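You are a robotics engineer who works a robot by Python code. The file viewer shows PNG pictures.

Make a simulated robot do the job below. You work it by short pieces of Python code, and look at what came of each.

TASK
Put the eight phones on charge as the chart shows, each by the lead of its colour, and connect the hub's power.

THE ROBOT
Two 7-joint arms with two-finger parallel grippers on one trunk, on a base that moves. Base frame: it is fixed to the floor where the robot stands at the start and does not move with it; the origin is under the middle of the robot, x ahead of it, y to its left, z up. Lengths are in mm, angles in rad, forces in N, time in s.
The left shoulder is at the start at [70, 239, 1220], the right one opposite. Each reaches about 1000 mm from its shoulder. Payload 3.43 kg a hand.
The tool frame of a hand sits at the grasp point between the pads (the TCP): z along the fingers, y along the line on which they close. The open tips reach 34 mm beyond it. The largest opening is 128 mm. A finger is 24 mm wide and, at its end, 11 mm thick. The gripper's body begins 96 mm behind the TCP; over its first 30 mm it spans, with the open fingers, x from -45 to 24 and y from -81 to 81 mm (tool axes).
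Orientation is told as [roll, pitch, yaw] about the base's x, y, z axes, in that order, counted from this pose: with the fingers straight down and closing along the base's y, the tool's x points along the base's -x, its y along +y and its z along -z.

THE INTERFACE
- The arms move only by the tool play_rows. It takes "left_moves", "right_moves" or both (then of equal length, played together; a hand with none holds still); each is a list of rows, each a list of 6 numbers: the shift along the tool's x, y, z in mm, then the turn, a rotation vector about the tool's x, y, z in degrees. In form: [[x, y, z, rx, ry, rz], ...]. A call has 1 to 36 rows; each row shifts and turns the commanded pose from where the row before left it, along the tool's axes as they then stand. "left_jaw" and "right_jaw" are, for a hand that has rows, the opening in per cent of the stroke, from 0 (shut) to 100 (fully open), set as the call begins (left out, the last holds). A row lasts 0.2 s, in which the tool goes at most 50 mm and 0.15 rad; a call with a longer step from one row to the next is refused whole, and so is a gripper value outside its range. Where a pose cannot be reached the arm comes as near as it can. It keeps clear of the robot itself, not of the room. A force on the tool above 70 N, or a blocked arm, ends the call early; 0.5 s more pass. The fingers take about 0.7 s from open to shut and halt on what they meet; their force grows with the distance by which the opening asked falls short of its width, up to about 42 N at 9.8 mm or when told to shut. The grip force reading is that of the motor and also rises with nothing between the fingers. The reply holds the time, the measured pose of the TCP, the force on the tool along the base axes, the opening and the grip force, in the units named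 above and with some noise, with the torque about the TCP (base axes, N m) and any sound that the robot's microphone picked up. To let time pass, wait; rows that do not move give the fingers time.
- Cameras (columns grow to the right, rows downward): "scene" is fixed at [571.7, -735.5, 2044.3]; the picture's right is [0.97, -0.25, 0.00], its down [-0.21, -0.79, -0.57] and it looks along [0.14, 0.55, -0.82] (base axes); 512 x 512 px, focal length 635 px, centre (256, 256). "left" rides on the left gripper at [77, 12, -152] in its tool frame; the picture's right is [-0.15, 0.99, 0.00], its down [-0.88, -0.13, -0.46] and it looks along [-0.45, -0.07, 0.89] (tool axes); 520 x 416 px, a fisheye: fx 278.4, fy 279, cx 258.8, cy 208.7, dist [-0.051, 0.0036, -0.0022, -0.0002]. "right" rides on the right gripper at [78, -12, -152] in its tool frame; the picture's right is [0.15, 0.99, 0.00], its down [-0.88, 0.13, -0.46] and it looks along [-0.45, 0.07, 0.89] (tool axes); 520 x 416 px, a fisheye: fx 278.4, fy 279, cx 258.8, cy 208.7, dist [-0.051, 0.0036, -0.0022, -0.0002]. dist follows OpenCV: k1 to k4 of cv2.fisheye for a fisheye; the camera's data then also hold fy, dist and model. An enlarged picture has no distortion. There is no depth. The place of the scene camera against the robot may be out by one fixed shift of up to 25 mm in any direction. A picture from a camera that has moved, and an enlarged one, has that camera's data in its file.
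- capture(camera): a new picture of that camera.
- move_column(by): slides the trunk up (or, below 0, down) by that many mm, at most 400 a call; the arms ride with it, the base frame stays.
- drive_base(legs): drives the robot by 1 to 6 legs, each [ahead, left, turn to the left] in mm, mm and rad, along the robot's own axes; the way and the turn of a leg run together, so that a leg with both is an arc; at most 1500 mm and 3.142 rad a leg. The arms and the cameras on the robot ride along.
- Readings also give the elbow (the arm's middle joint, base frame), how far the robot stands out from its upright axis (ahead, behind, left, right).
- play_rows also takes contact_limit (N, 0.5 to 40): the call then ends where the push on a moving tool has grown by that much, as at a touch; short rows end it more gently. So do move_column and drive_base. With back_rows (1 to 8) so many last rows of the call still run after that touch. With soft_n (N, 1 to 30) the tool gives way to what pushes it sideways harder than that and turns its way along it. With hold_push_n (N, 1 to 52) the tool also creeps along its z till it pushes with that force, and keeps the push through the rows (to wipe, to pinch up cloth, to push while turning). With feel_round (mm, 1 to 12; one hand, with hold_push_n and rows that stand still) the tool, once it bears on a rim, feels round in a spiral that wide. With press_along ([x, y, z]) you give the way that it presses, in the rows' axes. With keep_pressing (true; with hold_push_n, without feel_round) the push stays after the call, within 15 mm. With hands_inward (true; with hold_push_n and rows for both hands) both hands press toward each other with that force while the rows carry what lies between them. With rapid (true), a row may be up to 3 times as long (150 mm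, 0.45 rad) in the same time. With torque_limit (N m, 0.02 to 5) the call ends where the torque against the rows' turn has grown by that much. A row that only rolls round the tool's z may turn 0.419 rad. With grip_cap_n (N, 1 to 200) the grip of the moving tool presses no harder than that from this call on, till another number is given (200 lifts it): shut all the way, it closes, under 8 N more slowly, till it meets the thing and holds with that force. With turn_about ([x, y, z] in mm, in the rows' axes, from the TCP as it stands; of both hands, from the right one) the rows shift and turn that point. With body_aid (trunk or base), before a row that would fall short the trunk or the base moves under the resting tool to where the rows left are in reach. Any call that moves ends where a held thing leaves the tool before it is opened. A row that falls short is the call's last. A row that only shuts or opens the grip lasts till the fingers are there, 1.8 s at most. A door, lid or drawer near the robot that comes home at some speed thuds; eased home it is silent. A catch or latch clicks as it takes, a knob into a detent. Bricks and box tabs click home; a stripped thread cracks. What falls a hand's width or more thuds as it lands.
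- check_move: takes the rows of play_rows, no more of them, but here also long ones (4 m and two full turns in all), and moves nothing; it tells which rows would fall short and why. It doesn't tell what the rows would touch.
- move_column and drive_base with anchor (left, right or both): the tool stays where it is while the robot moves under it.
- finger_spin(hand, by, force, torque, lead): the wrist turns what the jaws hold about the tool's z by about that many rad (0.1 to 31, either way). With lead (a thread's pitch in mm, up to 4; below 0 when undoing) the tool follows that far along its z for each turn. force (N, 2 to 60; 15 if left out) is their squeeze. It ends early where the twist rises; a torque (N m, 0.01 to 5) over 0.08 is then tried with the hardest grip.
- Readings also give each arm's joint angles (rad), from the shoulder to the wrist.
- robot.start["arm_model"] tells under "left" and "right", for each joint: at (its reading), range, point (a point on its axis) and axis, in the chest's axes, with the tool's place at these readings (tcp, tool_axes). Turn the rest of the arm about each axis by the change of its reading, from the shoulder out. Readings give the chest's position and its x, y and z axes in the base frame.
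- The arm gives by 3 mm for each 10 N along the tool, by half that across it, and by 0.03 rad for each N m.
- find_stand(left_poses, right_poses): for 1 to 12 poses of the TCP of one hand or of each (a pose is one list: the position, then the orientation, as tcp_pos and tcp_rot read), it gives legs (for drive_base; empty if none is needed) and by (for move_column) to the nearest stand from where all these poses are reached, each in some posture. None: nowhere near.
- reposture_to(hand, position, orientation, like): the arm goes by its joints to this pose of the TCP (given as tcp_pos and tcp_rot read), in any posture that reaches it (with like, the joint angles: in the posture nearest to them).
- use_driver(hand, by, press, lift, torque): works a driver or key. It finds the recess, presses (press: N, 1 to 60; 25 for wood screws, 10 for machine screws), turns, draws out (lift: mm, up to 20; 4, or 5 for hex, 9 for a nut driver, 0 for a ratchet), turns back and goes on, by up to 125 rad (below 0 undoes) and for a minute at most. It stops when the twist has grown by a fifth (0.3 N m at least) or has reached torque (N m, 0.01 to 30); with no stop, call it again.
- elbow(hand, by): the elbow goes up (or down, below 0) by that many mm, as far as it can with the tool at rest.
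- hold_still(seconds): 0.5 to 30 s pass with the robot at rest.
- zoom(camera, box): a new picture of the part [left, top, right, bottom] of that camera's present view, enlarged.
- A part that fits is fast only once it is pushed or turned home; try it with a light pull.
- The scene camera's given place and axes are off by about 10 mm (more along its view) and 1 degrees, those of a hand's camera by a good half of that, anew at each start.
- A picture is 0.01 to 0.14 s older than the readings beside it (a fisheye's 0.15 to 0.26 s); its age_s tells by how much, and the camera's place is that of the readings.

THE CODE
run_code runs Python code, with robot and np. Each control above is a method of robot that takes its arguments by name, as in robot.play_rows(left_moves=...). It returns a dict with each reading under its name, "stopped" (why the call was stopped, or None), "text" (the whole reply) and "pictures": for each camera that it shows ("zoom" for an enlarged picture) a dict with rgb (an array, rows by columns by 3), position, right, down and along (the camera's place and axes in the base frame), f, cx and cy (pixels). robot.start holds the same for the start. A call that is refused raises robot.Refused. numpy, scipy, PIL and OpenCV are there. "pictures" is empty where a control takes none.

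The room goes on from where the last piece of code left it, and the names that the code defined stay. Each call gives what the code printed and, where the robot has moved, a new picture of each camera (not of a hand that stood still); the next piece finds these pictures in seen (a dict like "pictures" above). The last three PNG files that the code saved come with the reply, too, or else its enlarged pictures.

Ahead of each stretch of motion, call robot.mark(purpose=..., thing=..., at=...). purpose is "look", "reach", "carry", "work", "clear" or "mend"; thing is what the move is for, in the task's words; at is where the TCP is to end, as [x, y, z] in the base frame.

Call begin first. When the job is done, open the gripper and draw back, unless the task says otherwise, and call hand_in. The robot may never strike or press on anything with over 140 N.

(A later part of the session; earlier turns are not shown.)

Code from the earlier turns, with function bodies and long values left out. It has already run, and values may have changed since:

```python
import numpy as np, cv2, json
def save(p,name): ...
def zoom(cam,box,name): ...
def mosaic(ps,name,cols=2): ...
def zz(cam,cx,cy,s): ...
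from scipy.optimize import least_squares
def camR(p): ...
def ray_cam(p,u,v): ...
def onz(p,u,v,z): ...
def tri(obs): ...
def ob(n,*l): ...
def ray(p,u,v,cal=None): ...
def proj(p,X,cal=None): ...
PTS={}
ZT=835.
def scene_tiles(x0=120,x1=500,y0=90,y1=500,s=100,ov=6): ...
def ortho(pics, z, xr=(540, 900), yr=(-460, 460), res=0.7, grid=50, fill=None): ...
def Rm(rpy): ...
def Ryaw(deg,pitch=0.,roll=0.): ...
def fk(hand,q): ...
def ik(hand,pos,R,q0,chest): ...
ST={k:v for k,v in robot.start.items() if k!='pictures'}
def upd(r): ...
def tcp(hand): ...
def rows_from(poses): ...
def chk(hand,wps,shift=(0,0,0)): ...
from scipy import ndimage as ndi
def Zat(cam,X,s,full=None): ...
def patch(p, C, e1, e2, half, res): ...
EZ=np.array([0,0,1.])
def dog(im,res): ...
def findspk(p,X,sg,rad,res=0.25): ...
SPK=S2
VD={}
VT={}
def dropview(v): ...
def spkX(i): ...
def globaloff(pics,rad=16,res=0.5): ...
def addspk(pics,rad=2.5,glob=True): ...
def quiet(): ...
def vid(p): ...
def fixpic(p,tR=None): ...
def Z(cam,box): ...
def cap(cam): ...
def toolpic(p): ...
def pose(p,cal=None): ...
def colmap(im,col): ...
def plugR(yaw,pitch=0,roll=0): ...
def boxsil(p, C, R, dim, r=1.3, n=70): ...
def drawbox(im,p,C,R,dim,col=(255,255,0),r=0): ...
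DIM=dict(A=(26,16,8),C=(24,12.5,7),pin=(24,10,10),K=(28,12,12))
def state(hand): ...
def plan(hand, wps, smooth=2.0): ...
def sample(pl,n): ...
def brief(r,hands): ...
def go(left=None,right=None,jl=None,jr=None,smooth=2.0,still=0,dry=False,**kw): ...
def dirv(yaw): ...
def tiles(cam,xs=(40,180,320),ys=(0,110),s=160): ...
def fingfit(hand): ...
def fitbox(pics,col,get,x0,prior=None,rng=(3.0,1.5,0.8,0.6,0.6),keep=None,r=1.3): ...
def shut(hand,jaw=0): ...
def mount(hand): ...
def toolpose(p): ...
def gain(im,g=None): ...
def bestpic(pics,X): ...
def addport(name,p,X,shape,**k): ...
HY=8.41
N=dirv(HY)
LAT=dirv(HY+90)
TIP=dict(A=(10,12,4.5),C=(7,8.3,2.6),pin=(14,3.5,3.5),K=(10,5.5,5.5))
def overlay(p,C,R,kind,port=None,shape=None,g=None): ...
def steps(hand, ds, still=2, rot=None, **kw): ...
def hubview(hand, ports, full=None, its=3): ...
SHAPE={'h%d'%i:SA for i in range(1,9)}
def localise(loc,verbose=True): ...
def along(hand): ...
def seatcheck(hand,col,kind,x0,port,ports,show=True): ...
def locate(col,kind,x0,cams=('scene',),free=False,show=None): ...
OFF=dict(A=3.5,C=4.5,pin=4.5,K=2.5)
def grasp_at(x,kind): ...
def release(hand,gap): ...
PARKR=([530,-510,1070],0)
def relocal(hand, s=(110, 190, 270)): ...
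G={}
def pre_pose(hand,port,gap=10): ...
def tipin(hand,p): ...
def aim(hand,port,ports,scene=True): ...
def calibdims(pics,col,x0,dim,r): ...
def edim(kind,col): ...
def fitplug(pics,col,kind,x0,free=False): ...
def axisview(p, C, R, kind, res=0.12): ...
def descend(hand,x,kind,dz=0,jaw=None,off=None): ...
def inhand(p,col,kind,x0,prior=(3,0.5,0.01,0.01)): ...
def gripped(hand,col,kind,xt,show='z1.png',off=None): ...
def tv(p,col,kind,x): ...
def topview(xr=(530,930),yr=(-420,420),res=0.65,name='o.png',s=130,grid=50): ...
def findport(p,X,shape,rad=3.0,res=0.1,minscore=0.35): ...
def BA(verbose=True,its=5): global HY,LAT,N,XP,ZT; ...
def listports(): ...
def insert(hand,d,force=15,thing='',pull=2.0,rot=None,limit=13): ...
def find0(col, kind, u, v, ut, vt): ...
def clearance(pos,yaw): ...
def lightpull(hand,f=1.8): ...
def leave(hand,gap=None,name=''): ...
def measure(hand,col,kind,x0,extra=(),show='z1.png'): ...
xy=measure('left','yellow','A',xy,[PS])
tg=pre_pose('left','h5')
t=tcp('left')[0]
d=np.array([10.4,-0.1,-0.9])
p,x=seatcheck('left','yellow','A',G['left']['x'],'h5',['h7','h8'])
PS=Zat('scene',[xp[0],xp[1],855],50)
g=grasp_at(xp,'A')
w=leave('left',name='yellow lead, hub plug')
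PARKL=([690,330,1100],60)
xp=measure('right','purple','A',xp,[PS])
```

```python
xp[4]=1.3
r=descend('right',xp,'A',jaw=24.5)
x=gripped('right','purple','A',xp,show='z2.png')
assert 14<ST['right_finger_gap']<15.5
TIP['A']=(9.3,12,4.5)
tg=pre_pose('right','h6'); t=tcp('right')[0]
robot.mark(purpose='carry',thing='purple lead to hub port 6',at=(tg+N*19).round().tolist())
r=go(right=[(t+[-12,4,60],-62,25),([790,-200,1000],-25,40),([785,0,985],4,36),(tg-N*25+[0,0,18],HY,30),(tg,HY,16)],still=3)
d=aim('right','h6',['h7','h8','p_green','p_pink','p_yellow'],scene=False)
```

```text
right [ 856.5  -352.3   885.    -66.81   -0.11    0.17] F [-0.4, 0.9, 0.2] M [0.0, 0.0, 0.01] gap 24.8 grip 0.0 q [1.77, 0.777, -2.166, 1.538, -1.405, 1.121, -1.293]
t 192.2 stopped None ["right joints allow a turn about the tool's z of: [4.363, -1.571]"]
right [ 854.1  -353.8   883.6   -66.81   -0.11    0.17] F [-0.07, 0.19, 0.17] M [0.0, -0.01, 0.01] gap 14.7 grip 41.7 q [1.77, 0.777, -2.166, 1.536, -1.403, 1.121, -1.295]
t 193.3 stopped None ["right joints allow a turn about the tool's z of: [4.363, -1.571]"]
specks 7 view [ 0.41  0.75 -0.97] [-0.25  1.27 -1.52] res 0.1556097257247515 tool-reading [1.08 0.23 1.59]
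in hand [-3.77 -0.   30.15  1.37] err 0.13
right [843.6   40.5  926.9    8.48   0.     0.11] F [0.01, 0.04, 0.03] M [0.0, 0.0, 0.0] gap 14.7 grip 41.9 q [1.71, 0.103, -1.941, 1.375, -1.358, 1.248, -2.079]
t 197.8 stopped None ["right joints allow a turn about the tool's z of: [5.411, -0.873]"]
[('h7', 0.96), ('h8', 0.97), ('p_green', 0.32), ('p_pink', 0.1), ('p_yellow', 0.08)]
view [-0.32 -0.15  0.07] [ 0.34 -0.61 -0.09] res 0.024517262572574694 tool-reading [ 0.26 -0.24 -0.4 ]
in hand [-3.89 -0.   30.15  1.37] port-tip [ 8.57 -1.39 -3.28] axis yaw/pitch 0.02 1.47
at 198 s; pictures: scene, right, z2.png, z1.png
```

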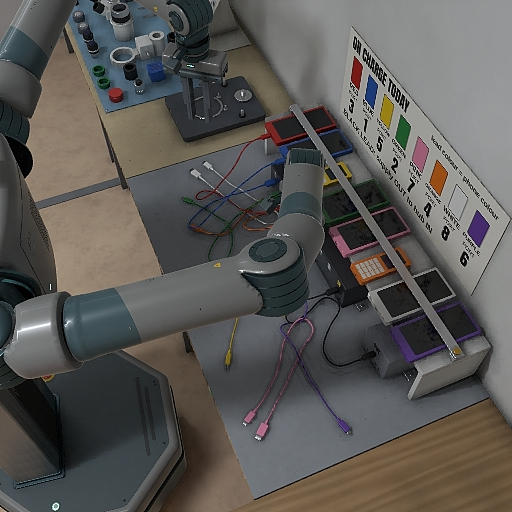

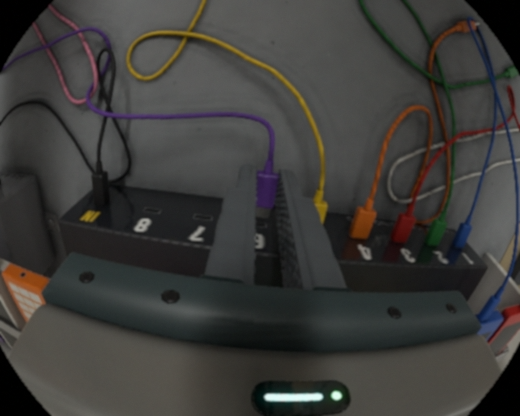

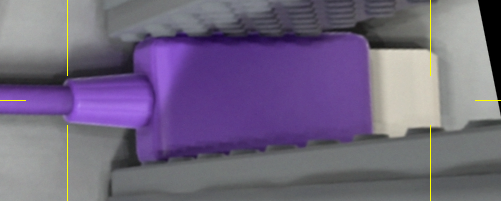

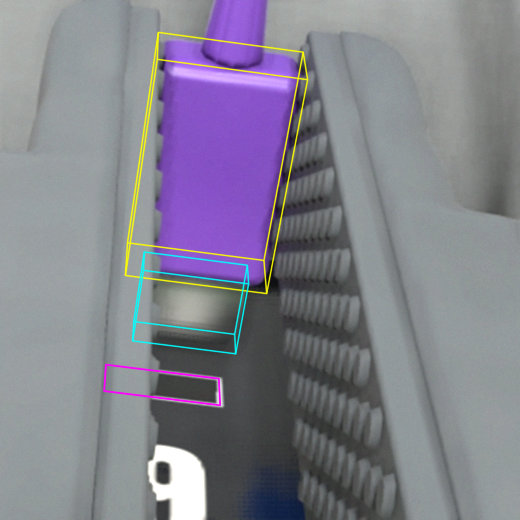

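```python
def speckloc(hand,ys=(10,)):
    pics=tiles(hand,xs=(20,170,320),ys=ys,s=170); loc=[]
    for i,q in enumerate(SPK):
        X=spkX(i)
        for p in pics:
            o,R=pose(p)
            if (X-o)@R[:,2]<50: continue
            u,v=proj(p,X)
            if not(0<u<520 and 0<v<520): continue
            Y=findspk(p,X,q['sg'],2.0)
            if Y is not None: loc.append((p,X,ray_cam(p,*proj(p,Y)),i,None)); break
    return loc
def localise(loc,verbose=True):
    p=loc[0][0]; v=vid(p)
    def f(x):
        VD[v]=x; o,R=pose(p)
        return np.concatenate([np.cross(R@d,X-o)/(0.08 if isinstance(n,str) else 0.15) for q,X,d,n,uv in loc]+[x/np.array([0.8]*3+[0.0017]*3)])
    s=least_squares(f,np.zeros(6),x_scale=[1,1,1,.003,.003,.003],loss='soft_l1',f_scale=2); VD[v]=s.x
    if verbose: print('view n=%d'%len(loc),s.x[:3],s.x[3:]*1000,'res %.1f'%np.abs(s.fun[:-6]).max(),'tool-reading',toolpose(p)[0]-VT[v][0])
def aim(hand,port,ports,scene=True):
    loc,out=hubview(hand,ports); print(out)
    if loc: localise(loc,False)
    loc+=speckloc(hand)
    if loc: localise(loc)
    p=Z(hand,[232,165,312,245] if hand=='right' else [220,168,300,248]); x,C,R,tip=tipin(hand,p); d=PTS[port]-tip; d=np.array([d@N,d@LAT,d[2]])
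    print('in hand',x,'port-tip',d,'axis yaw/pitch %.2f %.2f'%(np.degrees(np.arctan2(R[1,0],R[0,0]))-HY,-np.degrees(np.arcsin(R[2,0]))))
    ims=[overlay(p,C,R,G[hand]['kind'],PTS[port],SHAPE[port])[:480,60:460]]
    if scene:
        q=Zat('scene',tip,32); ims.append(overlay(q,C,R,G[hand]['kind'],PTS[port],SHAPE[port])[20:500,40:440])
    mosaic(ims,'z1.png',len(ims)); return d
d=aim('right','h6',['h7','h8'],scene=False); quiet()
```

```text
[('h7', 0.96), ('h8', 0.96)]
view n=14 [-0.82 -0.48  0.15] [-0.61  1.35 -1.62] res 0.7 tool-reading [ 0.19 -0.45 -0.55]
in hand [-3.89 -0.   30.15  1.37] port-tip [ 8.64 -1.29 -3.16] axis yaw/pitch 0.15 1.42
at 198 s; pictures: z1.png, none.png
```

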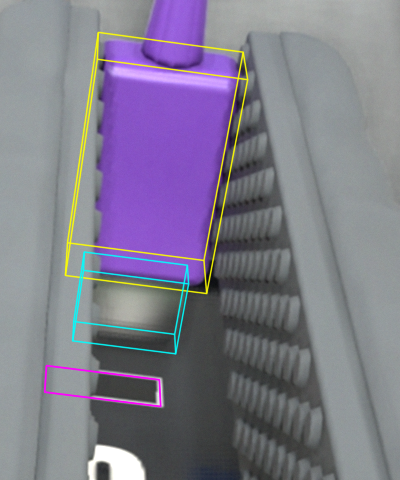

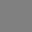

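```python
d=np.array([8.8,-1.15,-3.3])
ok=insert('right',d,force=16,thing='purple lead into hub port 6',pull=1.5)
p,x=seatcheck('right','purple','A',G['right']['x'],'h6',['h7','h8']); save(gain(p['rgb'])[150:470,100:420],'z1.png')
```

```text
right [857.2   41.8  923.     8.54   0.46   0.11] F [-7.2, -2.0, 1.3] M [-0.04, 0.16, -0.03] gap 14.7 grip 41.5 q [1.691, 0.082, -1.936, 1.302, -1.346, 1.265, -2.129]
t 199.8 stopped None ["right joints allow a turn about the tool's z of: [5.411, -0.873]"]
moved 13.64 -0.72 -3.90 F(n,l,z) -7.4 -0.9 1.3
right [862.8   43.8  923.2    8.59   1.26   0.  ] F [-16.94, -5.14, 1.98] M [-0.18, 0.5, -0.02] gap 14.7 grip 42.2 q [1.681, 0.066, -1.929, 1.246, -1.33, 1.288, -2.169]
t 201.0 stopped None ["right joints allow a turn about the tool's z of: [5.411, -0.698]", 'heard: snap']
moved 5.83 1.15 0.20 F(n,l,z) -17.5 -2.6 2.0
travel 19.48 of 18.10
right [862.1   42.   921.7    8.48  -0.23   0.06] F [-0.16, -1.98, -0.44] M [-0.07, -0.05, -0.03] gap 14.7 grip 40.9 q [1.695, 0.077, -1.95, 1.295, -1.349, 1.248, -2.129]
t 202.1 stopped None ["right joints allow a turn about the tool's z of: [5.411, -0.873]"]
moved -0.96 -1.68 -1.50 F(n,l,z) -0.4 -1.9 -0.4
right [862.    41.9  921.7    8.59  -0.4    0.11] F [3.39, 0.04, -0.31] M [0.0, -0.09, 0.01] gap 14.7 grip 42.1 q [1.696, 0.08, -1.951, 1.302, -1.351, 1.244, -2.126]
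t 202.8 stopped None ["right joints allow a turn about the tool's z of: [5.411, -0.873]"]
moved -0.11 -0.08 0.00 F(n,l,z) 3.4 -0.5 -0.3
view n=2 [-0.12  0.43 -0.36] [-0.37 -0.28  0.2 ] res 0.2 tool-reading [0.01 0.04 0.75]
in hand [-3.91 -0.   30.15  1.37] port - body front -0.58 -0.38 0.40
at 203 s; pictures: scene, right, z1.png
```

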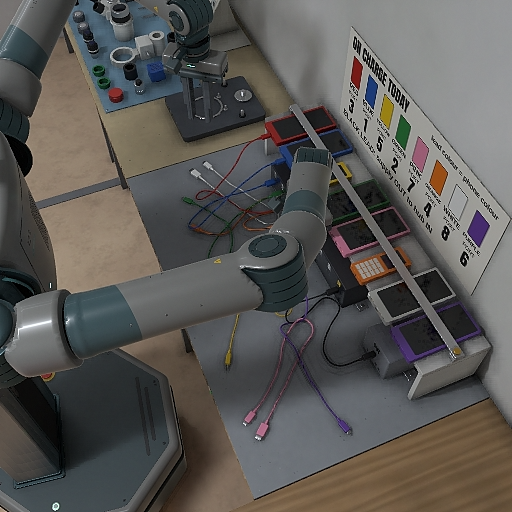

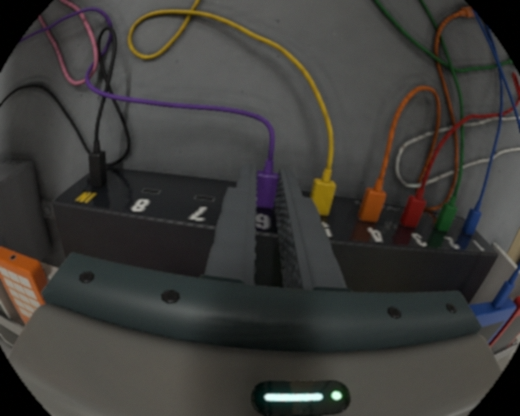

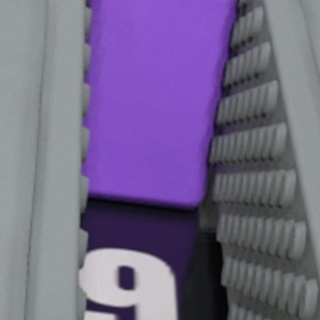

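```python
T=topview(yr=(-430,-60),xr=(590,930),res=0.45,s=100)
q=Z('right',[20,0,160,140]); save(gain(q['rgb']),'z1.png')
```

```text
at 203 s; pictures: o.png, z1.png
```

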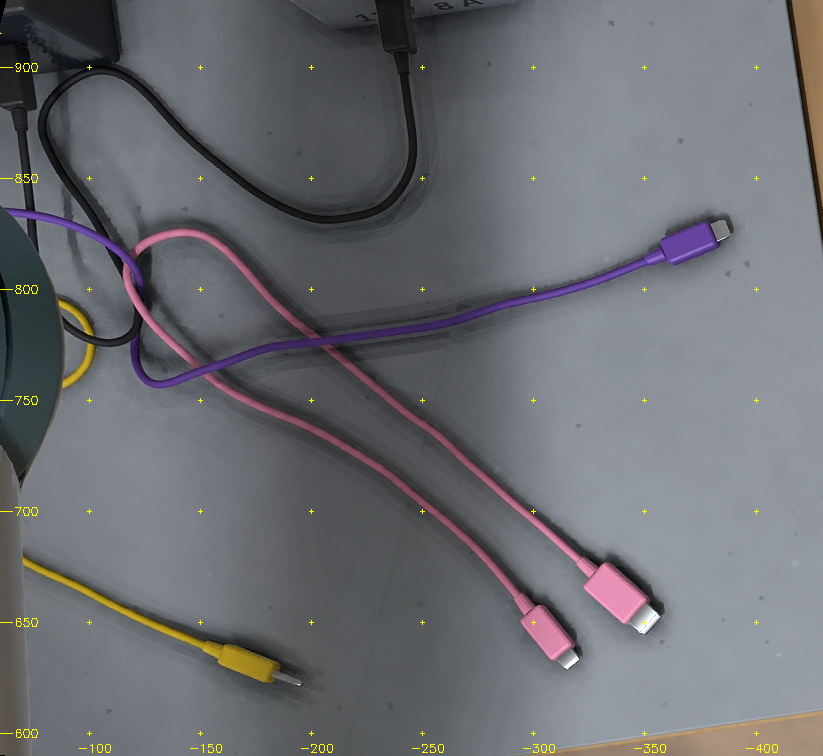

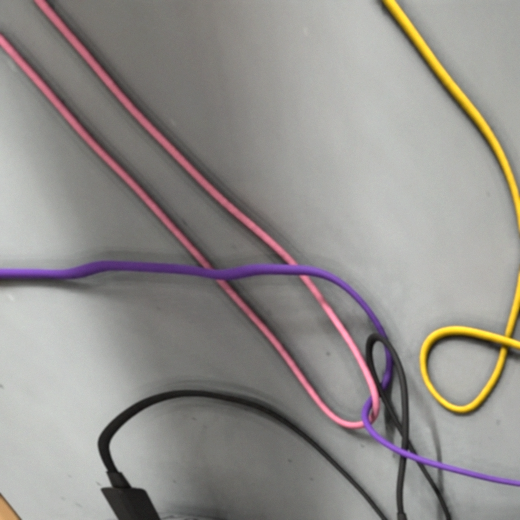

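```python
xs=locate('purple','C',[820,-370,-72]); xs=locate('purple','C',xs); PS=Zat('scene',[xs[0],xs[1],855],50)
g=grasp_at(xs,'C'); print('clearance',clearance(g,xs[2]))
w=leave('right',name='purple lead, hub plug')
robot.mark(purpose='reach',thing='purple lead, phone plug',at=g.round().tolist())
r=go(right=w+[(w[0][0]-N*35+[0,-50,12],HY-8),(g+[-8,25,75],xs[2]+6),(g+[0,0,45],xs[2])],jr=24,still=3)
xs=measure('right','purple','C',xs,[PS])
```

```text
purple C [ 820.46 -370.31  -67.62  854.2     0.02    0.03] z-rest 0.20 err 0.05
purple C [ 820.45 -370.3   -67.58  854.2     0.02    0.04] z-rest 0.20 err 0.06
clearance 50.1
gap 28.6
right [ 818.4  -368.1   929.9   -67.55   -0.11   -0.17] F [-0.03, -0.28, -0.11] M [0.03, 0.02, -0.01] gap 23.6 grip 0.1 q [1.878, 0.869, -2.183, 1.681, -1.403, 1.183, -1.244]
t 207.2 stopped None ["right joints allow a turn about the tool's z of: [4.363, -1.745]"]
specks 14 view n=14 [ 0.93 -0.63  0.08] [ 1.59 -0.39 -0.81] res 1.0 tool-reading [ 0.78  1.18 -0.36]
[ 820.45 -370.48  -67.77  854.51   -0.6    -2.49] z-rest 0.30 err 0.07
at 207 s; pictures: scene, right, z1.png
```

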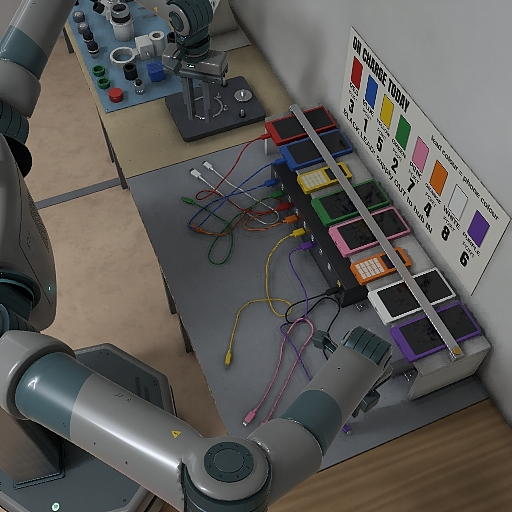

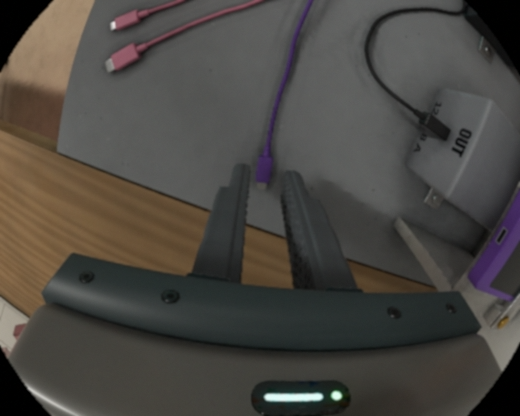

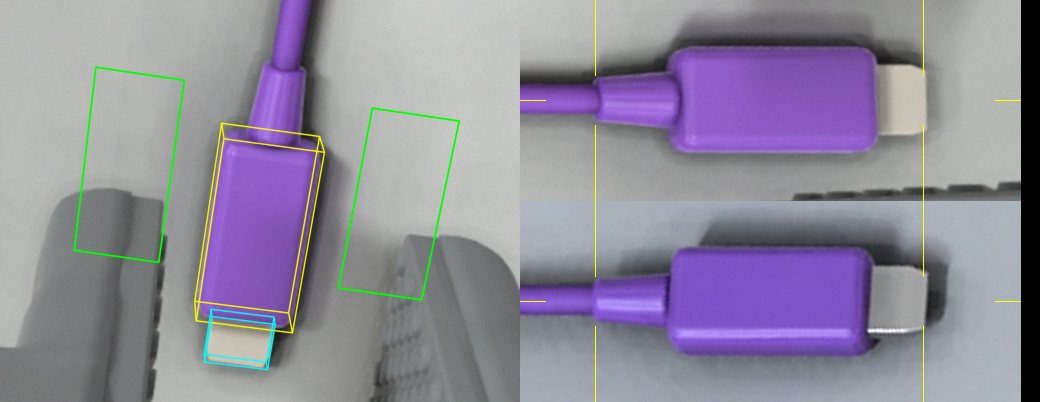

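```python
xs[3:]=[ZT+3.5+0.7,0,0]
r=descend('right',xs,'C')
x=gripped('right','purple','C',xs,show='z2.png')
assert 10.5<ST['right_finger_gap']<12
TIP['C']=(6.6,8.3,2.6)
tg=pre_pose('right','p_purple'); t=tcp('right')[0]
robot.mark(purpose='carry',thing='purple lead to the purple phone',at=(tg+N*16).round().tolist())
r=go(right=[(t+[0,8,60],-58,25),(tg-N*50+[0,-8,0],-2),(tg,HY,18)],still=3)
d=aim('right','p_purple',['p_white','p_orange','p_pink','h8','h7'])
```

```text
right [ 818.3  -364.    885.5   -67.55   -0.11   -0.17] F [-0.1, -0.2, 0.2] M [0.03, -0.03, 0.0] gap 23.6 grip 0.0 q [1.77, 0.869, -2.135, 1.665, -1.473, 1.152, -1.223]
t 208.7 stopped None ["right joints allow a turn about the tool's z of: [4.189, -1.745]"]
right [ 818.1  -365.3   885.6   -67.55    0.34   -0.  ] F [0.22, 0.14, 0.1] M [-0.01, 0.03, 0.04] gap 11.1 grip 41.8 q [1.768, 0.874, -2.133, 1.669, -1.471, 1.147, -1.229]
t 209.6 stopped None ["right joints allow a turn about the tool's z of: [4.189, -1.745]"]
specks 8 view n=8 [-0.42 -0.53  0.01] [ 0.8   0.85 -1.33] res 0.8 tool-reading [-0.65  0.17 -0.22]
in hand [-5.75 -0.   30.87 -0.49] err 0.07
right [ 910.   -292.7  1012.      8.02    0.23   -0.06] F [0.33, 0.01, 0.23] M [-0.01, 0.01, 0.0] gap 11.1 grip 42.3 q [1.834, 0.639, -1.95, 1.358, -1.318, 1.407, -2.623]
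t 213.3 stopped None ["right joints allow a turn about the tool's z of: [5.76, -0.349]"]
[('p_white', 0.98), ('p_orange', 0.94), ('p_pink', 0.98), ('h8', 0.78), ('h7', 0.7)]
view n=21 [ 0.51 -0.23 -0.33] [ 0.05 -0.4  -0.58] res 1.8 tool-reading [-0.07  0.19  0.31]
in hand [-5.86 -0.   30.87 -0.49] port-tip [9.05 0.04 0.53] axis yaw/pitch -0.44 -0.22
at 213 s; pictures: scene, right, z2.png, z1.png
```

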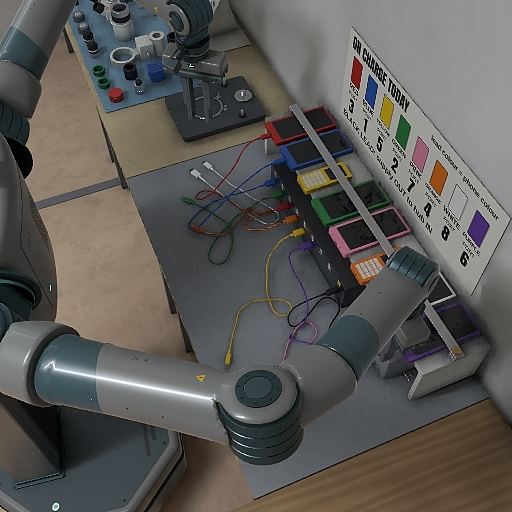

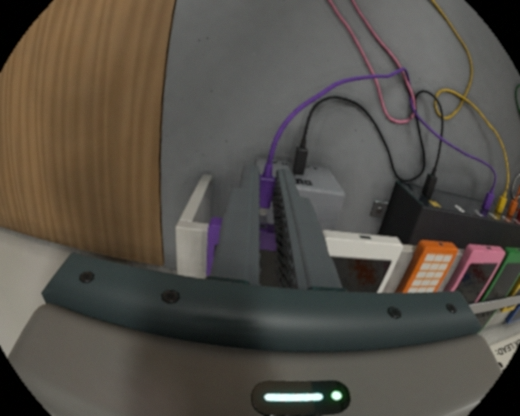

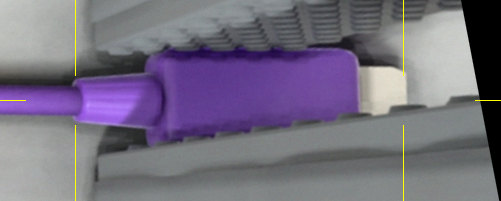

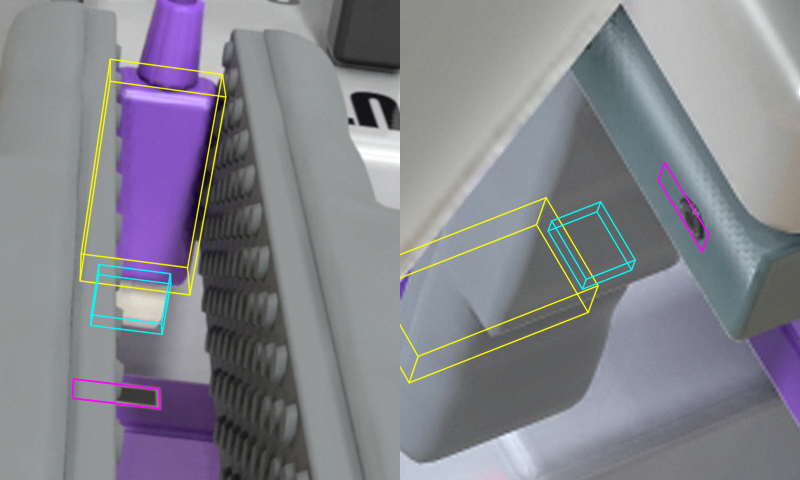

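```python
d=np.array([9.2,0.35,0.5])
ok=insert('right',d,force=14,thing='purple lead into the purple phone',pull=2.0)
p,x=seatcheck('right','purple','C',G['right']['x'],'p_purple',['p_white','p_orange','p_pink']); save(gain(p['rgb'])[150:470,100:420],'z1.png')
```

```text
right [ 921.2  -291.6  1013.1     7.85    0.74   -0.11] F [-6.8, -0.9, 0.8] M [-0.02, 0.22, -0.01] gap 11.1 grip 41.8 q [1.82, 0.606, -1.943, 1.283, -1.306, 1.426, -2.662]
t 215.2 stopped None ["right joints allow a turn about the tool's z of: [5.76, -0.349]"]
moved 11.24 -0.56 1.10 F(n,l,z) -6.9 0.1 0.8
right [ 926.6  -289.8  1013.      7.96    1.15   -0.34] F [-13.4, -1.98, 1.3] M [-0.09, 0.39, 0.01] gap 11.1 grip 41.9 q [1.812, 0.586, -1.939, 1.244, -1.299, 1.438, -2.683]
t 216.4 stopped None ["right joints allow a turn about the tool's z of: [5.76, -0.349]", 'heard: snap']
moved 5.61 0.98 -0.10 F(n,l,z) -13.5 0.0 1.3
travel 16.85 of 15.80
right [ 926.2  -290.7  1013.1     8.42   -0.23   -0.34] F [1.09, -2.07, 0.0] M [-0.05, -0.08, -0.06] gap 11.1 grip 42.1 q [1.82, 0.609, -1.939, 1.293, -1.319, 1.415, -2.66]
t 217.5 stopped None ["right joints allow a turn about the tool's z of: [5.76, -0.349]"]
moved -0.53 -0.83 0.10 F(n,l,z) 0.8 -2.2 0.0
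view n=3 [ 0.4  -0.33 -0.14] [ 0.3   0.5  -0.46] res 0.1 tool-reading [-0.6   0.43 -0.25]
in hand [-5.88 -0.   30.87 -0.49] port - body front -0.39 0.05 -0.10
at 218 s; pictures: scene, right, z1.png
```

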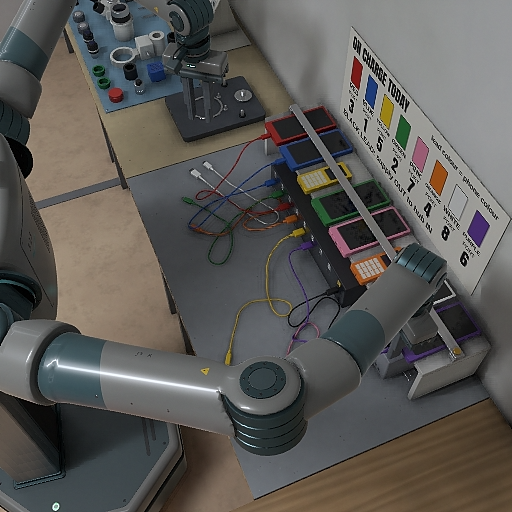

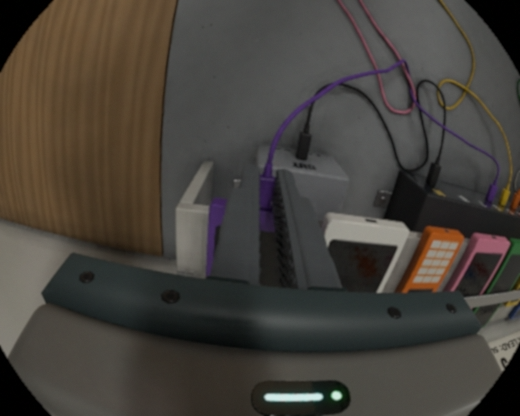

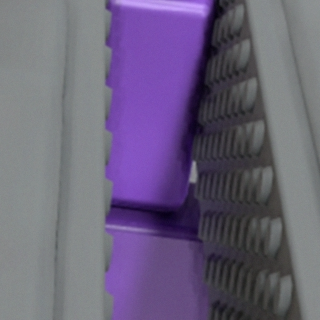

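```python
r=steps('right',[(-0.4,0,0)],still=1)
xp=fitplug([bestpic(T,np.array([660,-338,855.]))],'pink','A',[660,-337,-135])[0]; print(xp)
g=grasp_at(xp,'A')
w=leave('right',name='purple lead, phone plug')
robot.mark(purpose='reach',thing='pink lead, hub plug',at=g.round().tolist())
r=go(right=w+[(w[0][0]-N*70+[0,-15,0],HY-20),(g+[8,4,80],xp[2]+10),(g+[0,0,45],xp[2])],jr=28,still=3)
xp=measure('right','pink','A',xp,[])
```

```text
right [ 926.1  -290.7  1013.1     8.42   -0.29   -0.34] F [3.9, -1.8, -0.9] M [-0.09, -0.09, -0.06] gap 11.1 grip 42.0 q [1.822, 0.611, -1.939, 1.295, -1.319, 1.412, -2.66]
t 218.0 stopped None ["right joints allow a turn about the tool's z of: [5.76, -0.349]"]
moved -0.10 0.01 0.00 F(n,l,z) 3.6 -2.4 -0.9
[ 663.44 -336.92 -132.2   854.7    -0.03   -0.11]
gap 24.0
right [ 665.1  -334.    931.5  -132.07   -0.23   -0.23] F [0.03, 0.06, 0.01] M [0.02, -0.03, -0.01] gap 28.2 grip 0.2 q [1.927, 1.079, -2.159, 2.224, -1.599, 1.255, 0.262]
t 224.8 stopped None ["right joints allow a turn about the tool's z of: [2.618, -3.142]"]
specks 5 view n=5 [-0.7   0.24 -0.19] [ 0.14 -0.83 -0.46] res 0.3 tool-reading [-0.5   0.36  0.52]
[ 663.87 -336.51 -132.09  858.61   -1.44   -4.83] z-rest 3.91 err 0.06
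at 225 s; pictures: scene, right, z1.png
```

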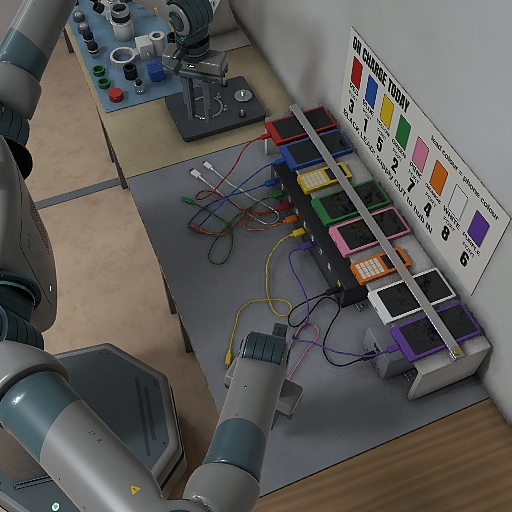

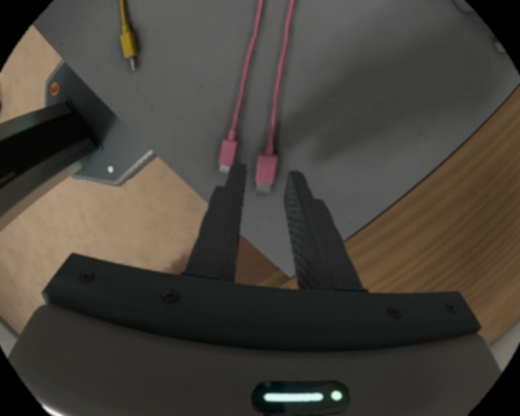

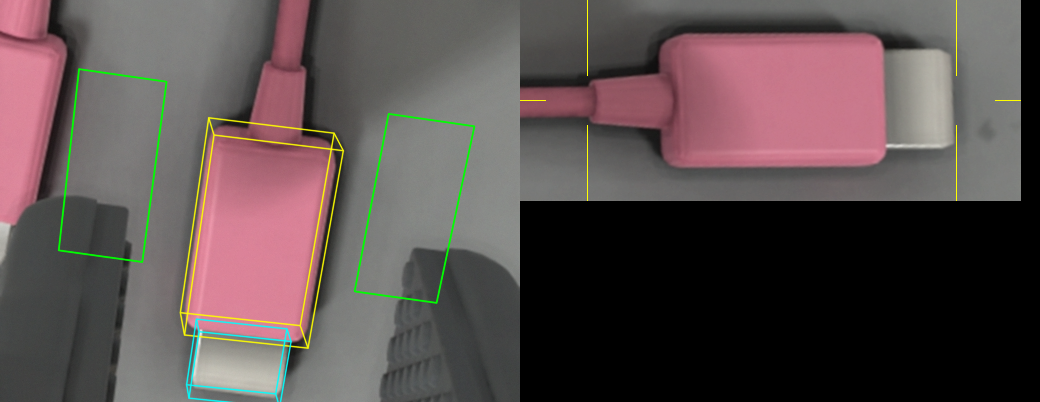

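```python
q=Zat('right',[663,-337,855],75); sp=bestpic(T,np.array([660,-338,855.]))
print(fitplug([q,sp],'pink','A',[663.4,-336.9,-132.2],True)[:2])
xp=fitplug([q],'pink','A',[663,-337.5,-132.2],False)[0]; print(xp); xp[3:]=[ZT+4.7,0,0]
r=descend('right',xp,'A',jaw=24.5)
x=gripped('right','pink','A',xp,show='z2.png')
assert 14<ST['right_finger_gap']<15.5
TIP['A']=(9,12,4.5)
tg=pre_pose('right','h7'); t=tcp('right')[0]
robot.mark(purpose='carry',thing='pink lead to hub port 7',at=(tg+N*19).round().tolist())
r=go(right=[(t+[4,6,55],-126,25),([730,-110,1000],-45,40),(tg-N*18+[0,0,50],4,36),(tg-N*5+[0,0,12],HY,22),(tg,HY,12)],still=3)
d=aim('right','h7',['h8','p_green','p_pink','p_orange'],scene=False)
```

```text
(array([ 663.35, -337.35, -131.99,  856.32,   -0.83,   -4.76]), 0.09774612990328023)
[ 663.05 -337.98 -133.31  854.71   -0.03   -0.45]
right [ 666.7  -335.3   885.2  -133.44    0.17   -0.23] F [0.9, 0.1, -0.5] M [-0.01, 0.01, 0.01] gap 24.4 grip 0.1 q [1.765, 1.079, -2.115, 2.192, -1.719, 1.21, 0.302]
t 226.4 stopped None ["right joints allow a turn about the tool's z of: [2.618, -3.316]"]
right [ 666.9  -334.9   885.4  -133.44    0.17   -0.11] F [-0.32, -0.03, 0.17] M [0.03, 0.01, 0.03] gap 14.6 grip 42.2 q [1.766, 1.077, -2.115, 2.192, -1.719, 1.21, 0.304]
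t 227.4 stopped None ["right joints allow a turn about the tool's z of: [2.618, -3.316]"]
specks 5 view n=5 [-0.47  0.15 -0.34] [-0.36 -0.33 -0.91] res 0.4 tool-reading [-0.16  0.08  0.6 ]
in hand [-4.91 -0.   30.99 -0.25] err 0.07
right [848.3   -1.9  923.2    8.48   0.     0.11] F [0.36, -0.28, -0.2] M [-0.03, -0.04, -0.02] gap 14.6 grip 42.0 q [1.639, 0.213, -1.831, 1.438, -1.471, 1.332, -2.086]
t 232.9 stopped None ["right joints allow a turn about the tool's z of: [5.411, -0.873]"]
[('h8', 0.97), ('p_green', 0.63), ('p_pink', 0.36), ('p_orange', 0.46)]
view n=15 [-1.03 -0.46 -0.15] [ 0.08  0.61 -0.43] res 3.0 tool-reading [-0.38 -1.28  0.05]
in hand [-4.89 -0.   30.99 -0.25] port-tip [10.22  0.2   0.17] axis yaw/pitch 0.03 -0.17
at 233 s; pictures: scene, right, z2.png, z1.png
```

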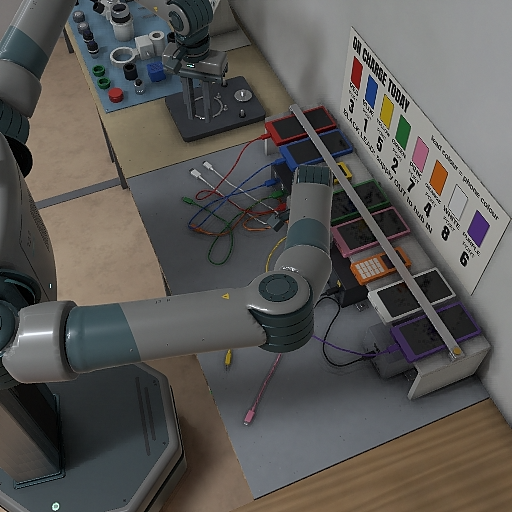

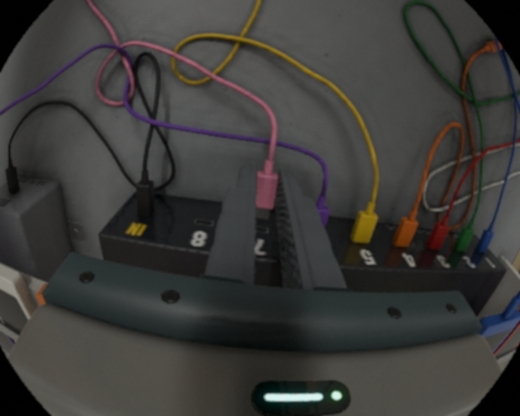

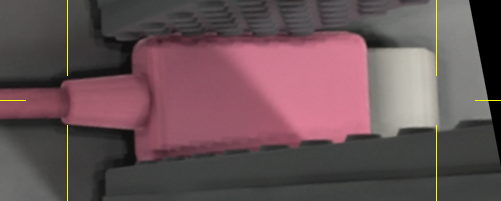

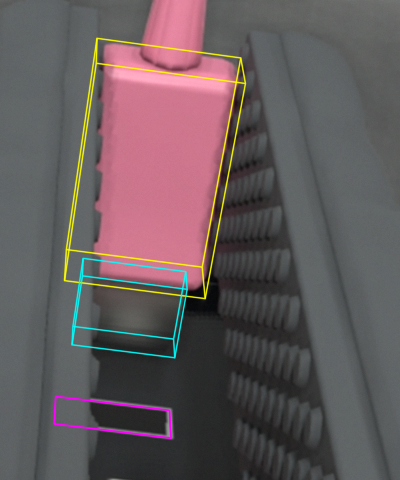

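```python
d=np.array([10.3,0.5,0.1])
ok=insert('right',d,force=16,thing='pink lead into hub port 7',pull=2.0)
p,x=seatcheck('right','pink','A',G['right']['x'],'h7',['h8']); save(gain(p['rgb'])[150:470,100:420],'z1.png')
q=Z('scene',[175,185,255,265]); ql=Zat('left',[640,200,860],90); mosaic([gain(q['rgb']),gain(ql['rgb'])],'z2.png')
```

```text
right [862.2   -1.3  922.9    8.37   0.52   0.06] F [-7.1, -1.7, 0.7] M [-0.08, 0.2, -0.01] gap 14.6 grip 42.0 q [1.628, 0.187, -1.824, 1.356, -1.456, 1.347, -2.14]
t 234.9 stopped None ["right joints allow a turn about the tool's z of: [5.411, -0.698]"]
moved 13.84 -1.45 -0.30 F(n,l,z) -7.3 -0.6 0.7
right [867.8    0.5  923.3    8.59   1.2   -0.11] F [-16.57, -4.62, 2.41] M [-0.1, 0.51, -0.02] gap 14.6 grip 41.5 q [1.621, 0.169, -1.82, 1.304, -1.442, 1.365, -2.178]
t 236.2 stopped None ["right joints allow a turn about the tool's z of: [5.411, -0.698]", 'heard: snap']
moved 5.80 0.96 0.40 F(n,l,z) -17.1 -2.1 2.4
travel 19.64 of 19.30
right [868.4   -0.3  923.2    8.42  -0.23   0.17] F [1.49, -1.16, 0.41] M [0.0, -0.12, 0.03] gap 14.6 grip 41.7 q [1.628, 0.19, -1.822, 1.358, -1.468, 1.34, -2.138]
t 237.3 stopped None ["right joints allow a turn about the tool's z of: [5.411, -0.698]"]
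moved 0.48 -0.88 -0.10 F(n,l,z) 1.3 -1.4 0.4
view n=1 [ 0.64 -0.84  0.09] [0.68 0.56 0.15] res 0.1 tool-reading [-0.92  0.6  -0.33]
in hand [-4.93 -0.   30.99 -0.25] port - body front -0.78 -0.38 0.52
at 237 s; pictures: scene, right, z1.png, z2.png
```

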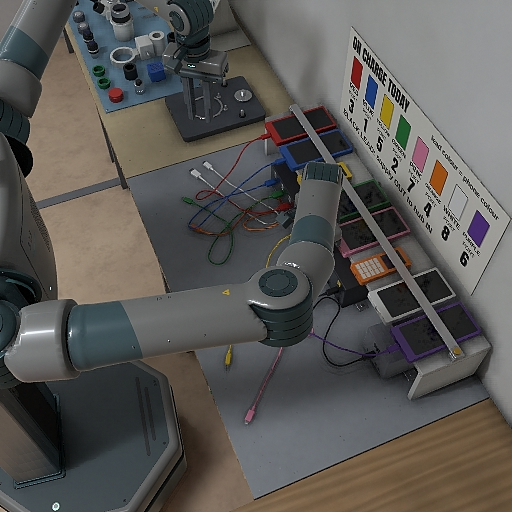

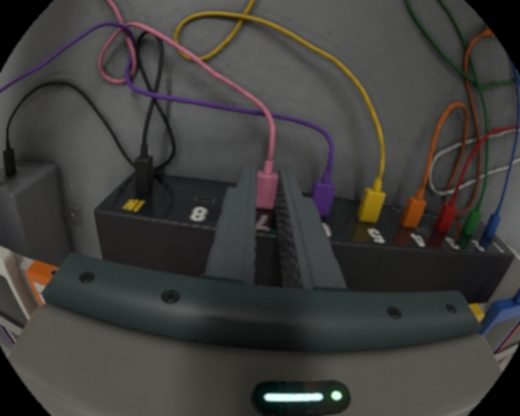

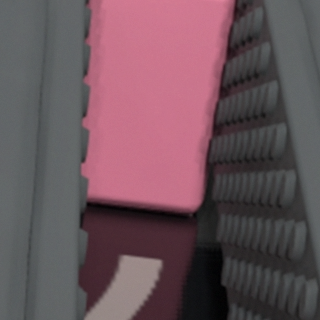

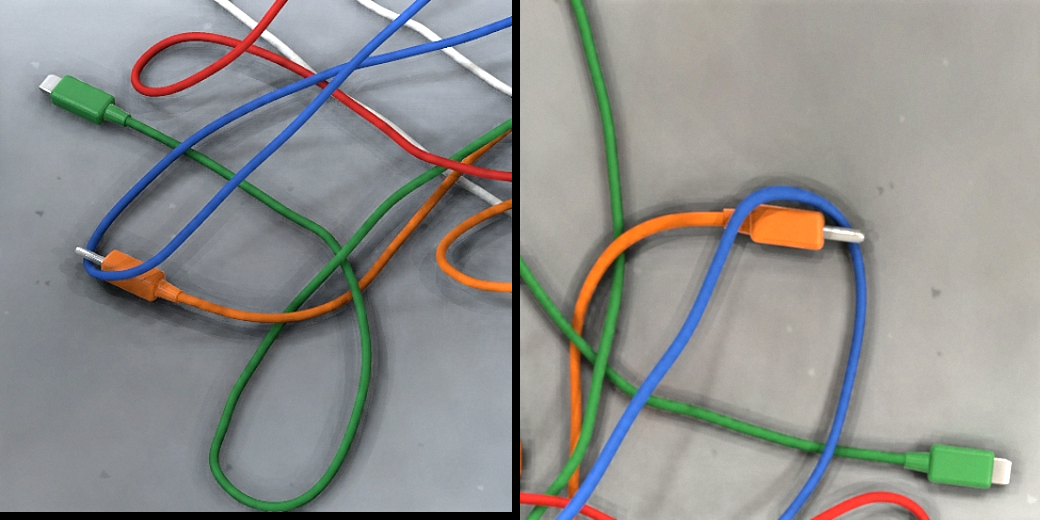

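```python
full=cap('scene'); X0,e=tri([(q,131,274),(ql,267,228)]); X1,e1=tri([(q,79,249),(ql,343,237)]); X2,e2=tri([(q,180,297),(ql,204,217)])
print(X0,e,X1,e1,X2,e2); dv=X1-X2; y0=np.degrees(np.arctan2(dv[1],dv[0])); print(y0,np.degrees(np.arcsin(dv[2]/np.linalg.norm(dv))),np.linalg.norm(dv))
Xc=X2+dv/np.linalg.norm(dv)*21; print(Xc); xo=np.array([Xc[0],Xc[1],y0]); PS=q
g=grasp_at(xo,'pin')
w=leave('right',name='pink lead, hub plug')
robot.mark(purpose='reach',thing='orange lead, phone plug',at=g.round().tolist())
gb=g-dirv(y0)*14
r=go(right=w+[(w[0][0]-N*70+[0,-40,75],HY),PARKR],left=[(tcp('left')[0]+[-10,-20,-25],68,8),(gb+[0,8,95],y0-5),(gb+[0,0,50],y0)],jl=21,still=3)
relocal('left'); q2=Zat('left',Xc,100); save(gain(q2['rgb']),'z1.png')
```

```text
[631.32 183.71 858.92] [0.4, 0.4] [613.75 201.13 858.05] [0.4, 0.4] [646.4  168.43 859.  ] [0.2, 0.2]
134.9537180235691 -1.177985009414786 46.21764577499271
[631.56 183.29 858.56]
gap 28.8
left [645.2  169.7  935.2  134.7   -0.34  -0.06] F [0.07, -0.14, -0.14] M [-0.02, -0.01, -0.05] gap 20.6 grip 0.1 q [1.855, 0.67, -2.061, 2.299, -1.606, 1.196, 0.789]
right [ 530.   -510.1  1072.4    -0.11    0.17   -0.06] F [0.01, -0.23, 0.12] M [-0.02, 0.0, 0.02] gap 28.8 grip 0.0 q [2.087, 1.702, -1.71, 2.29, -1.37, 1.894, -2.517]
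t 243.3 stopped None ["left joints allow a turn about the tool's z of: [3.665, -2.094]", "right joints allow a turn about the tool's z of: [5.411, -0.349]"]
specks 2
at 243 s; pictures: scene, right, left, z1.png
```

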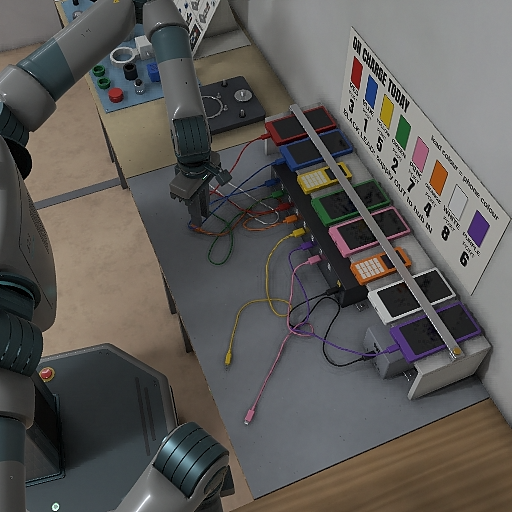

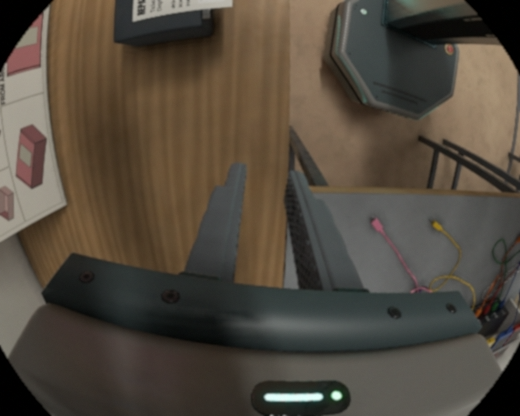

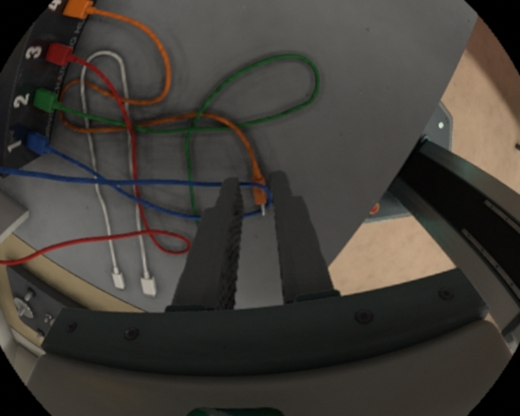

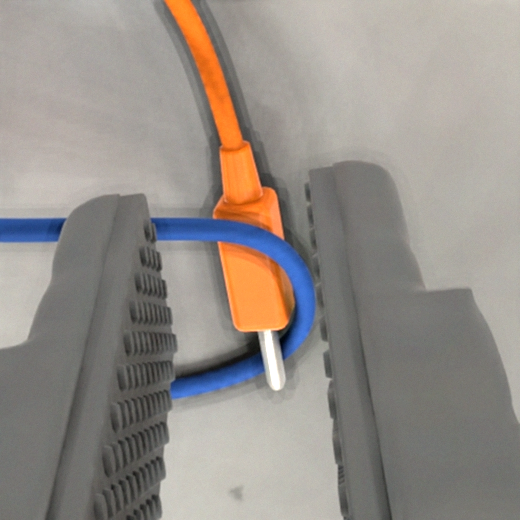

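```python
loc=speckloc('left',ys=(0,120)); print(len(loc)); 
if len(loc)>=3: localise(loc)
q2=Zat('left',Xc,70)
dim=edim('pin','orange'); get=lambda x:(np.array([x[0],x[1],x[3]]),plugR(x[2],x[4],x[5]),dim)
best=[]
for rl in(-30,0,30):
    x,e=fitbox([q,ql,q2],'orange',get,[631.5,183.3,135,857,0,rl],prior=[9,9,20,5,10,25],r=1.0,rng=(2,1.2,0.8,0.6,0.6)); print(x,e); best.append((e,x))
xo=min(best,key=lambda b:b[0])[1]; bx=(get(xo)[0],get(xo)[1],DIM['pin'])
# blue strand: where it crosses the upright planes parallel to the plug's axis
def strand(p,col,C,ax,lat,s_rng=(-25,10),z_rng=(852,885)):
    out=[]
    M=colmap(p['rgb'],col); S,Zz=np.meshgrid(np.arange(*s_rng,0.25),np.arange(*z_rng,0.25)); W=np.array([C[0],C[1],0])+S.reshape(-1,1)*ax+lat+Zz.reshape(-1,1)*EZ
    uv=proj(p,W); return ndi.map_coordinates(M,[uv[:,1]-.5,uv[:,0]-.5],order=1).reshape(S.shape),S,Zz
ax=dirv(xo[2]); lt=dirv(xo[2]+90)
for l in(-20,-10,0):
    A=[strand(p_,'blue',bx[0],ax,lt*l) for p_ in (q,ql,q2)]; m=np.minimum(np.minimum(A[0][0],A[1][0]),A[2][0]); m=ndi.gaussian_filter(m,3); i=np.unravel_index(m.argmax(),m.shape); print('lateral',l,'along %.1f height %.1f'%(A[0][1][i],A[0][2][i]-ZT),m.max())
mosaic([overlay(q2,*bx[:2],'pin'),np.vstack([axisview(p_,*bx[:2],'pin',0.15) for p_ in(q2,q,ql)])],'z1.png')
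```

```text
5
view n=5 [0.37 0.28 0.3 ] [-0.92  0.71 -0.41] res 0.3 tool-reading [-0.25 -0.04 -0.36]
[631.44 183.66 129.92 857.9    9.45  -4.52] 0.08272376805001418
[631.61 183.5  136.44 857.92   1.62   6.52] 0.15017230179613808
[631.55 183.4  136.78 857.96   1.21  15.43] 0.1303021478287382
lateral -20 along -18.5 height 30.2 -1.3217605
lateral -10 along -15.0 height 28.2 46.18521
lateral 0 along -11.5 height 24.0 47.488804
at 243 s; pictures: z1.png
```

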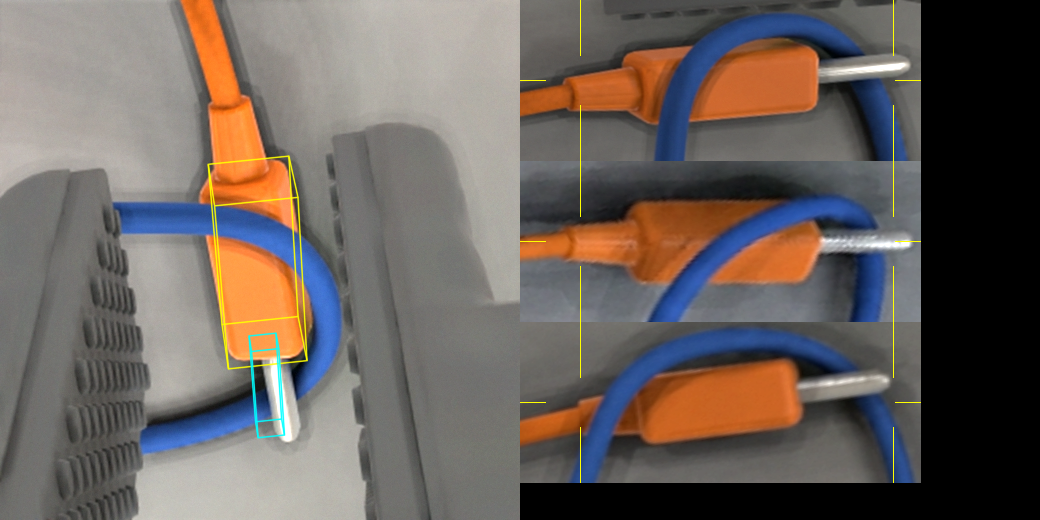

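```python
X1,e1=tri([(q,78,249),(ql,343,237),(q2,288,438)]); X2,e2=tri([(q,180,297),(ql,204,217),(q2,225,102)])
dv=X1-X2; y0=np.degrees(np.arctan2(dv[1],dv[0])); print(X1,e1,X2,e2,y0,np.degrees(np.arcsin(dv[2]/np.linalg.norm(dv))),np.linalg.norm(dv))
Xc=X2+dv/np.linalg.norm(dv)*21; xo=np.array([Xc[0],Xc[1],y0,Xc[2],-np.degrees(np.arcsin(dv[2]/np.linalg.norm(dv))),0]); print(xo)
pp=cap('left'); e=toolpose(pp)[0]-tcp('left')[0]
g=np.array([xo[0],xo[1],ZT+35.3])-4.5*dirv(y0)-e*[1,1,.5]; ax=dirv(y0)
r=go(left=[(g-ax*35+[0,0,40],y0,14),(g-ax*35+[0,0,12],y0,12),(g-ax*12+[0,0,3],y0,10),(g,y0,8)],smooth=1.2,still=2,contact_limit=8)
q3=Z('left',[200,140,320,260]); save(gain(q3['rgb']),'z1.png')
```

```text
[613.6  201.2  858.04] [0.2, 0.3, 0.1] [646.71 168.62 858.73] [0.1, 0.6, 0.6] 135.46210772918212 -0.8542356971984292 46.45438698210432
[631.75 183.34 135.46 858.42   0.85   0.  ]
left [635.9  180.3  885.8  135.68  -0.17  -0.23] F [-0.09, -0.23, -0.14] M [0.01, -0.01, 0.0] gap 20.6 grip 0.1 q [1.759, 0.681, -2.119, 2.309, -1.761, 1.161, 0.857]
t 247.3 stopped None ["left joints allow a turn about the tool's z of: [3.84, -2.094]"]
at 247 s; pictures: scene, left, z1.png
```

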